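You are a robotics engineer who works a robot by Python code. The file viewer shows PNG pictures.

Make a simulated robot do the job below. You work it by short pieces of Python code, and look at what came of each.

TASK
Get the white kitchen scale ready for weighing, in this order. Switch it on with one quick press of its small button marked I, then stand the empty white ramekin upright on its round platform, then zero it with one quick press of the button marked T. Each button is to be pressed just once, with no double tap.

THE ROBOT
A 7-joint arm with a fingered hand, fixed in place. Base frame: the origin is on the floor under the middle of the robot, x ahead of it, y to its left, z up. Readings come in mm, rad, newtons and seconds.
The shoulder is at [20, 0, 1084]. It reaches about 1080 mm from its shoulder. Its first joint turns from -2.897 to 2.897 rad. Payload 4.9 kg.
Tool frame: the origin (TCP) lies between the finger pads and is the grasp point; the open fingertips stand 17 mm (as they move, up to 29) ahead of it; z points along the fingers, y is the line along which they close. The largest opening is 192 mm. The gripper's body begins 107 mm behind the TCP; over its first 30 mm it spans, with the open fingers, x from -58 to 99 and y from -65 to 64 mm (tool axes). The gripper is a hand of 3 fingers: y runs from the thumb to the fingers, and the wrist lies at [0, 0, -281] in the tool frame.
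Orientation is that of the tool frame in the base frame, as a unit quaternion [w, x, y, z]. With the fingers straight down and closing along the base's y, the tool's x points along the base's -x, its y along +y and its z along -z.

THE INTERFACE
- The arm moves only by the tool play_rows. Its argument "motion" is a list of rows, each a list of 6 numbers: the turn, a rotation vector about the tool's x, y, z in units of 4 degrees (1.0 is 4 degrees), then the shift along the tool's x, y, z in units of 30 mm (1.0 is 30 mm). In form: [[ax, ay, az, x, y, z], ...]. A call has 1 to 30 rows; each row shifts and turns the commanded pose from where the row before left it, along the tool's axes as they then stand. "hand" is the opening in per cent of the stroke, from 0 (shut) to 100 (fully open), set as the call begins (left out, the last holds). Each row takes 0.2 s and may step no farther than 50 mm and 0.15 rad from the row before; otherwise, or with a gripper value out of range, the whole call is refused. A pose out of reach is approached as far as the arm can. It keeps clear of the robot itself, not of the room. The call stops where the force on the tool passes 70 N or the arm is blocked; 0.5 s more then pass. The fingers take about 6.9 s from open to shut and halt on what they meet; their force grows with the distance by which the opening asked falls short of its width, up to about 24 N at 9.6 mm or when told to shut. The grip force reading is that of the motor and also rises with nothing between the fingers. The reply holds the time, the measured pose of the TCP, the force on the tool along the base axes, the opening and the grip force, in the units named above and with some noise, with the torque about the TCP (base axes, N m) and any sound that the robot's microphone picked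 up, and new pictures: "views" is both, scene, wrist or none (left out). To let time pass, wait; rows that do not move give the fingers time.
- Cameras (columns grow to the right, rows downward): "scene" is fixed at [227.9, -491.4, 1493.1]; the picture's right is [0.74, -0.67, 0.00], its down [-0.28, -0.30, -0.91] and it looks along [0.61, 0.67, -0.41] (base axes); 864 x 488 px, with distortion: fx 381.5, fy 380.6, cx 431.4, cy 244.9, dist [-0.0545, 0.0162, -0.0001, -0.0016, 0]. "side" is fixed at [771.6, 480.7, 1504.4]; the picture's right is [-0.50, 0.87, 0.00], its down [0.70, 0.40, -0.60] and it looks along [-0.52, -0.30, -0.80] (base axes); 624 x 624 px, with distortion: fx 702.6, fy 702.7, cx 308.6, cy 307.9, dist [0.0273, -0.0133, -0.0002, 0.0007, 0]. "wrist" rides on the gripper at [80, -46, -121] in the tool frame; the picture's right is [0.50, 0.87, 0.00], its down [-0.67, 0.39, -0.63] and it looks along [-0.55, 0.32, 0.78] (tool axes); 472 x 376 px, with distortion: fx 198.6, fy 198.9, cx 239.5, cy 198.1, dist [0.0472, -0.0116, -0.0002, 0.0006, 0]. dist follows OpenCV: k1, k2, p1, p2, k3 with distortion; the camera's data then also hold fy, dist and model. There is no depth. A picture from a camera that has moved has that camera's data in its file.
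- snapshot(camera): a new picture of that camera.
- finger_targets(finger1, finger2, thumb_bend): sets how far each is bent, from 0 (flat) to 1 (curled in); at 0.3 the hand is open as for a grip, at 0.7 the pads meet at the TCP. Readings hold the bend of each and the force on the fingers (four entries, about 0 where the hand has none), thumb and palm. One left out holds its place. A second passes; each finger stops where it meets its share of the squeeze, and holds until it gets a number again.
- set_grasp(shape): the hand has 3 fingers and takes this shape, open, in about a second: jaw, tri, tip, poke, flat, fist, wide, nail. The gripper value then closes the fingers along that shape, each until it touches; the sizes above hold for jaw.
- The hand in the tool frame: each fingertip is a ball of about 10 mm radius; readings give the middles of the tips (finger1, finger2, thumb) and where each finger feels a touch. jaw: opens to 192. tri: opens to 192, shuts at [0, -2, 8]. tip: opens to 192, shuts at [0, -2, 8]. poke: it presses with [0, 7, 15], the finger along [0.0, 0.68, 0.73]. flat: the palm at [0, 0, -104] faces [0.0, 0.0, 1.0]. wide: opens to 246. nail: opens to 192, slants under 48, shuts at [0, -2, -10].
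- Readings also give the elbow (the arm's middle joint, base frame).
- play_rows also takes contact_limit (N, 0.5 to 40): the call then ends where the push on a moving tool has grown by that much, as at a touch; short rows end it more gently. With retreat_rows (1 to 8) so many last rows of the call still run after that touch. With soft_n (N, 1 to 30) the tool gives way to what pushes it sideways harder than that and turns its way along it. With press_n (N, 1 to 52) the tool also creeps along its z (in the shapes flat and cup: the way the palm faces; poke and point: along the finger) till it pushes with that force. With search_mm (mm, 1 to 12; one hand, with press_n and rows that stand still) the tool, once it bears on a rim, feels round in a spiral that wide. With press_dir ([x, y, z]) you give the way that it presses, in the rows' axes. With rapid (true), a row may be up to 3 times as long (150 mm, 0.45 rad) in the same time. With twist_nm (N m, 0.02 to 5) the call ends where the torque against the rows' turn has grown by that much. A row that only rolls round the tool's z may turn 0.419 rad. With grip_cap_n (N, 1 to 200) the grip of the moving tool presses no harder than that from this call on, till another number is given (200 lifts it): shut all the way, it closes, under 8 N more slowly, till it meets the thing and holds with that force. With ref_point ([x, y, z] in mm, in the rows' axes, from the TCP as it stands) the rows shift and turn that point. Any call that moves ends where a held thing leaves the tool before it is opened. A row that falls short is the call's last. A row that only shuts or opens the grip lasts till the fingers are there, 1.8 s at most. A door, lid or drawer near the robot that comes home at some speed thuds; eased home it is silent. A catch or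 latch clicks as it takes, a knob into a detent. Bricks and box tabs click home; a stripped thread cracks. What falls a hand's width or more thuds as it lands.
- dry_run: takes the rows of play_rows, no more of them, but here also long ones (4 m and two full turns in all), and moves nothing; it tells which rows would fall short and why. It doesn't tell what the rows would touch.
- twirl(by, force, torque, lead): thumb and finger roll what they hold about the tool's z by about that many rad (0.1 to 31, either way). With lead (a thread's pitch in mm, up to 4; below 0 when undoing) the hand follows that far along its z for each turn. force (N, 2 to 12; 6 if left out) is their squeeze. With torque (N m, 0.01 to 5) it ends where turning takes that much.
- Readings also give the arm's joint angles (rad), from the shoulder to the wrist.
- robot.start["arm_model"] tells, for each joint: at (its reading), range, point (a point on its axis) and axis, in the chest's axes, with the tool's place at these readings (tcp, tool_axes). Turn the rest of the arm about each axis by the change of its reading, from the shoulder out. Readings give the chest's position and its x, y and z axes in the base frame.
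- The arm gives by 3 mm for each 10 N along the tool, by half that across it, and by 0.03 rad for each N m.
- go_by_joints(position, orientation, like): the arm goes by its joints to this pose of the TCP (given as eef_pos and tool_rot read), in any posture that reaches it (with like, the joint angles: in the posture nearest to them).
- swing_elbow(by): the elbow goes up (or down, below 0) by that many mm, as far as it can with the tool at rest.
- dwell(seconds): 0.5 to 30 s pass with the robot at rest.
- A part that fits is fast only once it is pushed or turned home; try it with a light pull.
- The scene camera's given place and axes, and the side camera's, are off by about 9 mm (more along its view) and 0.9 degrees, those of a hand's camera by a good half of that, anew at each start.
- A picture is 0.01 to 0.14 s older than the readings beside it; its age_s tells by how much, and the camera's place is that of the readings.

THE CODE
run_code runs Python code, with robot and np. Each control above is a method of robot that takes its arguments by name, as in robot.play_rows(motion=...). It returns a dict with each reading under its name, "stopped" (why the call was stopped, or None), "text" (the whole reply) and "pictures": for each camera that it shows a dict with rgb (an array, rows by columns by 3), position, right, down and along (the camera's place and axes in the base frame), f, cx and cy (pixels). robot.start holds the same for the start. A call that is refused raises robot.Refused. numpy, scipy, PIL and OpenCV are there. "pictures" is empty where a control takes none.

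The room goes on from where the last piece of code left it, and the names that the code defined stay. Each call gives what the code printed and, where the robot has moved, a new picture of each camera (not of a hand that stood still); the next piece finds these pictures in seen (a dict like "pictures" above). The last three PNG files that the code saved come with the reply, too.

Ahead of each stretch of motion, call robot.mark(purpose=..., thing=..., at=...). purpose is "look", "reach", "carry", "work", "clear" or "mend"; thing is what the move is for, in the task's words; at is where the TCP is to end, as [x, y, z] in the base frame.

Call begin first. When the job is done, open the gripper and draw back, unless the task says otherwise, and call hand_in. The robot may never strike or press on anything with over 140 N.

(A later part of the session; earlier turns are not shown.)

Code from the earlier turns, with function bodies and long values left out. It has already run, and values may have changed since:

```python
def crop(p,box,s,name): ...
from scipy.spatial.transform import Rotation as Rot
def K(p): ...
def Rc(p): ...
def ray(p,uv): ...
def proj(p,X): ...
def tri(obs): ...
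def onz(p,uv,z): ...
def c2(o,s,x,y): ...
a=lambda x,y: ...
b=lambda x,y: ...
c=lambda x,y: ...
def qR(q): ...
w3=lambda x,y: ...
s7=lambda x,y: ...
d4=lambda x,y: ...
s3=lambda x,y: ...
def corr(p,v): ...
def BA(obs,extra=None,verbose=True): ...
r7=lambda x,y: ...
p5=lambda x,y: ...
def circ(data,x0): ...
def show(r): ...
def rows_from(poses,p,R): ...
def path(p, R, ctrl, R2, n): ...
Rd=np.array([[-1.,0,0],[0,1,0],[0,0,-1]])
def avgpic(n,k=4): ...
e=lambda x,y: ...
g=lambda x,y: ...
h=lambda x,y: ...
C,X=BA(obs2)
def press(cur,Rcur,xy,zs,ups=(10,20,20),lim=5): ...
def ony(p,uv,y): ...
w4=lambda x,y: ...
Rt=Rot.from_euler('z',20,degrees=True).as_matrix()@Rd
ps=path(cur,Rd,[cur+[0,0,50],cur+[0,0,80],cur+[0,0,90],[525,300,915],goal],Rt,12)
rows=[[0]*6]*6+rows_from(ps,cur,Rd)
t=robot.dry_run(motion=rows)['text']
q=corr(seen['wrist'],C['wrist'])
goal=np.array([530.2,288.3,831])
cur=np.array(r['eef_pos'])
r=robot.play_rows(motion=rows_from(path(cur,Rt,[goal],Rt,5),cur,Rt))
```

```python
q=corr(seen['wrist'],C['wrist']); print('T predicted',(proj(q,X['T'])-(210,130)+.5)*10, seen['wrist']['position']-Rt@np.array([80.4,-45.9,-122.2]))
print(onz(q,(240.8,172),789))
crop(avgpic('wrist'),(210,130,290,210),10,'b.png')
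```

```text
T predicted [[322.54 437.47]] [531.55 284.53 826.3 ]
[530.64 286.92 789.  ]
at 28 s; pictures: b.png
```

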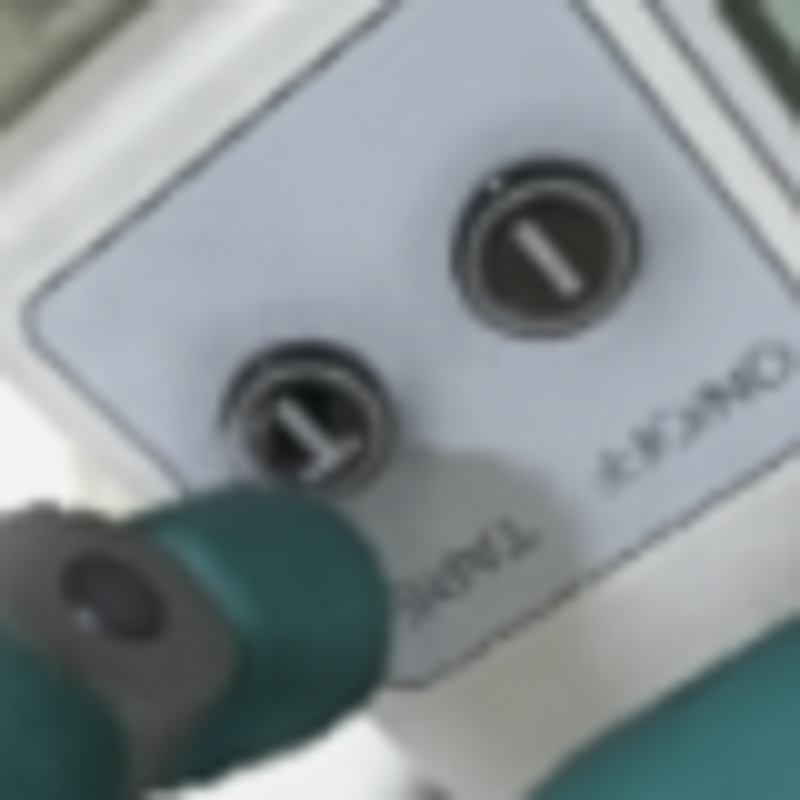

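```python
cur=np.array(r['eef_pos']); xy=np.array([530.6,288.4])
zs=[826,821,816,812.5,810,808,806,804,802,800,798,796]
poses=[(np.r_[cur[:2]+(xy-cur[:2])*min(1,(i+1)/3),z],Rt) for i,z in enumerate(zs)]+[(np.r_[xy,z],Rt) for z in (806,826,846)]
robot.mark(purpose='work',thing='button marked T',at=[530.6,288.4,804])
r=robot.play_rows(motion=rows_from(poses,cur,Rt),contact_limit=5,retreat_rows=3); print(r['text'])
```

```text
time: 31.7
eef_pos: [530.3, 288.8, 853.9]
tool_rot: [0.0, -0.173, 0.985, 0.0]
force: [-0.3, 0.8, 0.3]
torque: [0.02, 0.03, -0.01]
opening: 0.0
gripper_force: 0.0
shape: poke
bend: [0.77, 0.76, 0.91]
finger forces: [0.0, 0.0, 0.0, 0.1, 0.0, 0.0]
fingertips: [[25.4, 15.0, -39.2], [-25.2, 15.0, -38.8], [0.0, -0.4, 8.8]]
joint angles: [-0.632, 0.396, 0.356, 1.463, 0.002, 0.927, -1.288]
elbow: [200.2, 131.0, 1357.6]
joints allow a turn about the tool's z of: [4.189, -1.571]
a touch in row 10; it went on from row 13
chest position: [0.3, -0.2, 1082.7]
chest axes: [[1.0, 0.0, -0.0001], [0.0, 1.0, -0.0001], [0.0001, 0.0001, 1.0]]
heard: click
at 32 s; pictures: scene, wrist, side
```

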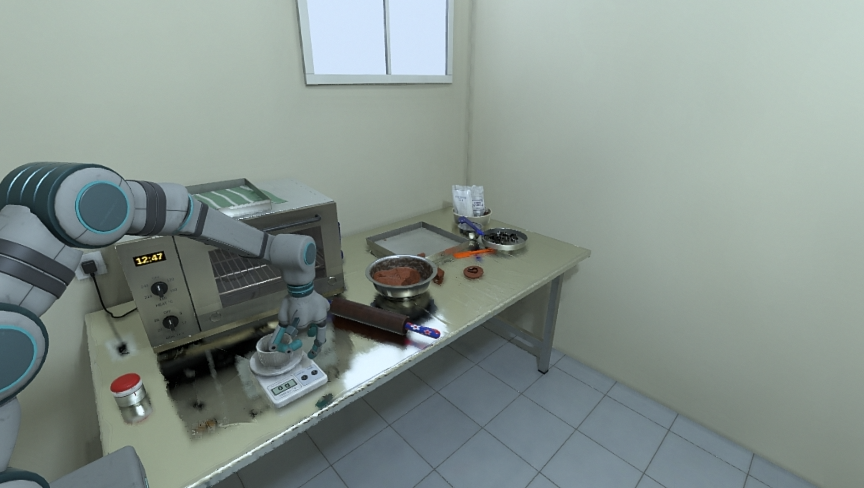

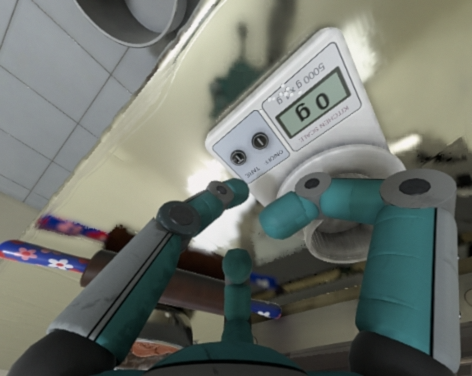

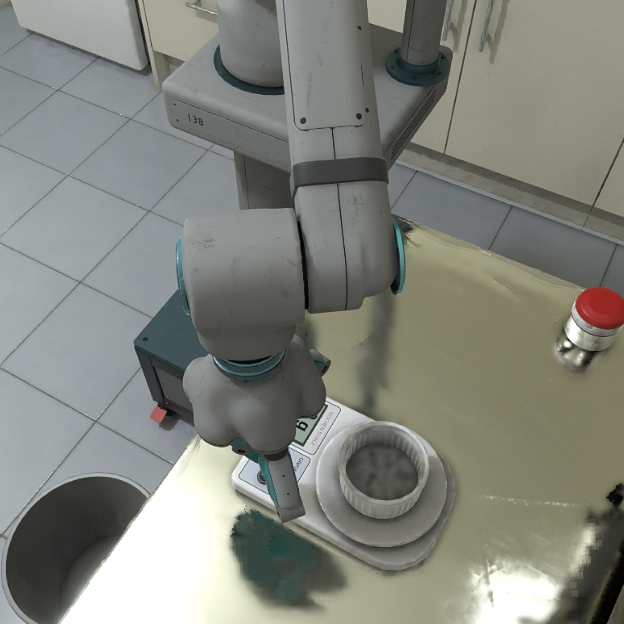

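```python
cur=np.array(r['eef_pos']); goal=np.array([535,180,980.])
rows=rows_from(path(cur,Rt,[cur+[0,-15,70],goal],Rt,7),cur,Rt)
t=robot.dry_run(motion=rows)['text']; assert 'every row is in reach' in t,t
robot.mark(purpose='clear',thing='white kitchen scale',at=goal.tolist())
r=robot.play_rows(motion=rows)
r=robot.set_grasp(shape='jaw'); print(r['text'])
```

```text
time: 34.4
eef_pos: [536.5, 180.8, 981.1]
tool_rot: [0.0, -0.173, 0.985, 0.0]
force: [0.6, 0.0, -0.1]
torque: [-0.03, 0.0, -0.01]
opening: 184.2
gripper_force: 0.0
shape: jaw
bend: [0.31, 0.3, 0.32]
finger forces: [0.0, 0.0, 0.1, 0.0, 0.0, 0.0]
fingertips: [[90.0, 52.3, 7.6], [-91.5, 51.9, 8.0], [-0.1, -104.3, 9.2]]
joint angles: [-0.461, 0.168, 0.288, 1.557, 0.002, 1.129, -1.457]
elbow: [147.5, 66.9, 1408.1]
chest position: [0.3, -0.2, 1082.7]
chest axes: [[1.0, 0.0, -0.0001], [0.0, 1.0, -0.0001], [0.0001, 0.0001, 1.0]]
at 35 s; pictures: scene, wrist, side
```

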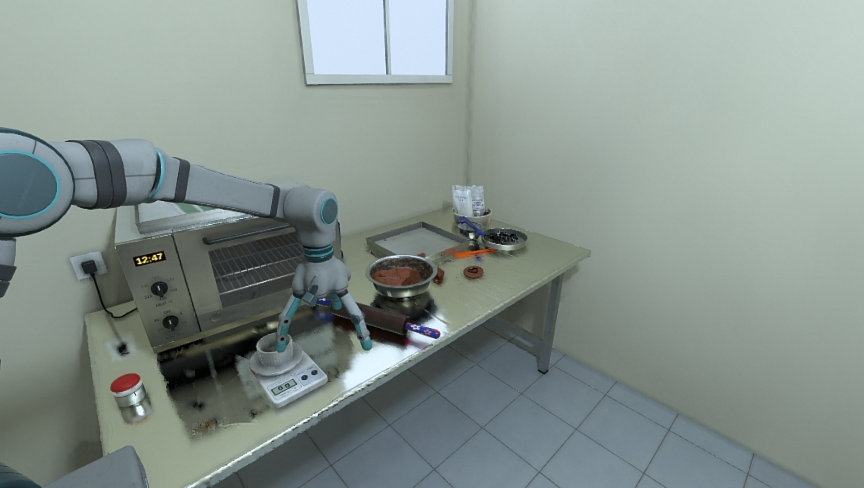

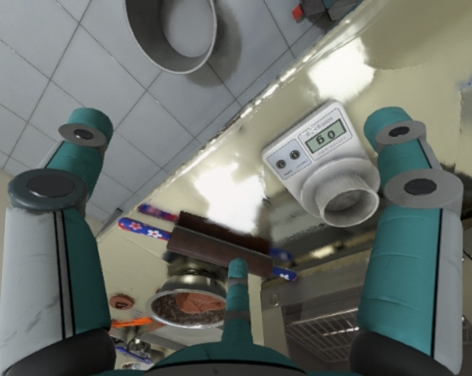

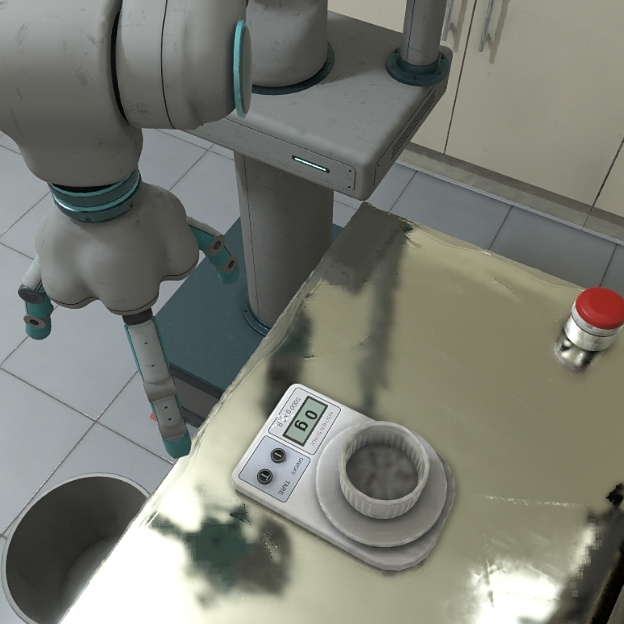

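Request:
hand_in()

```text
Handed in.
```

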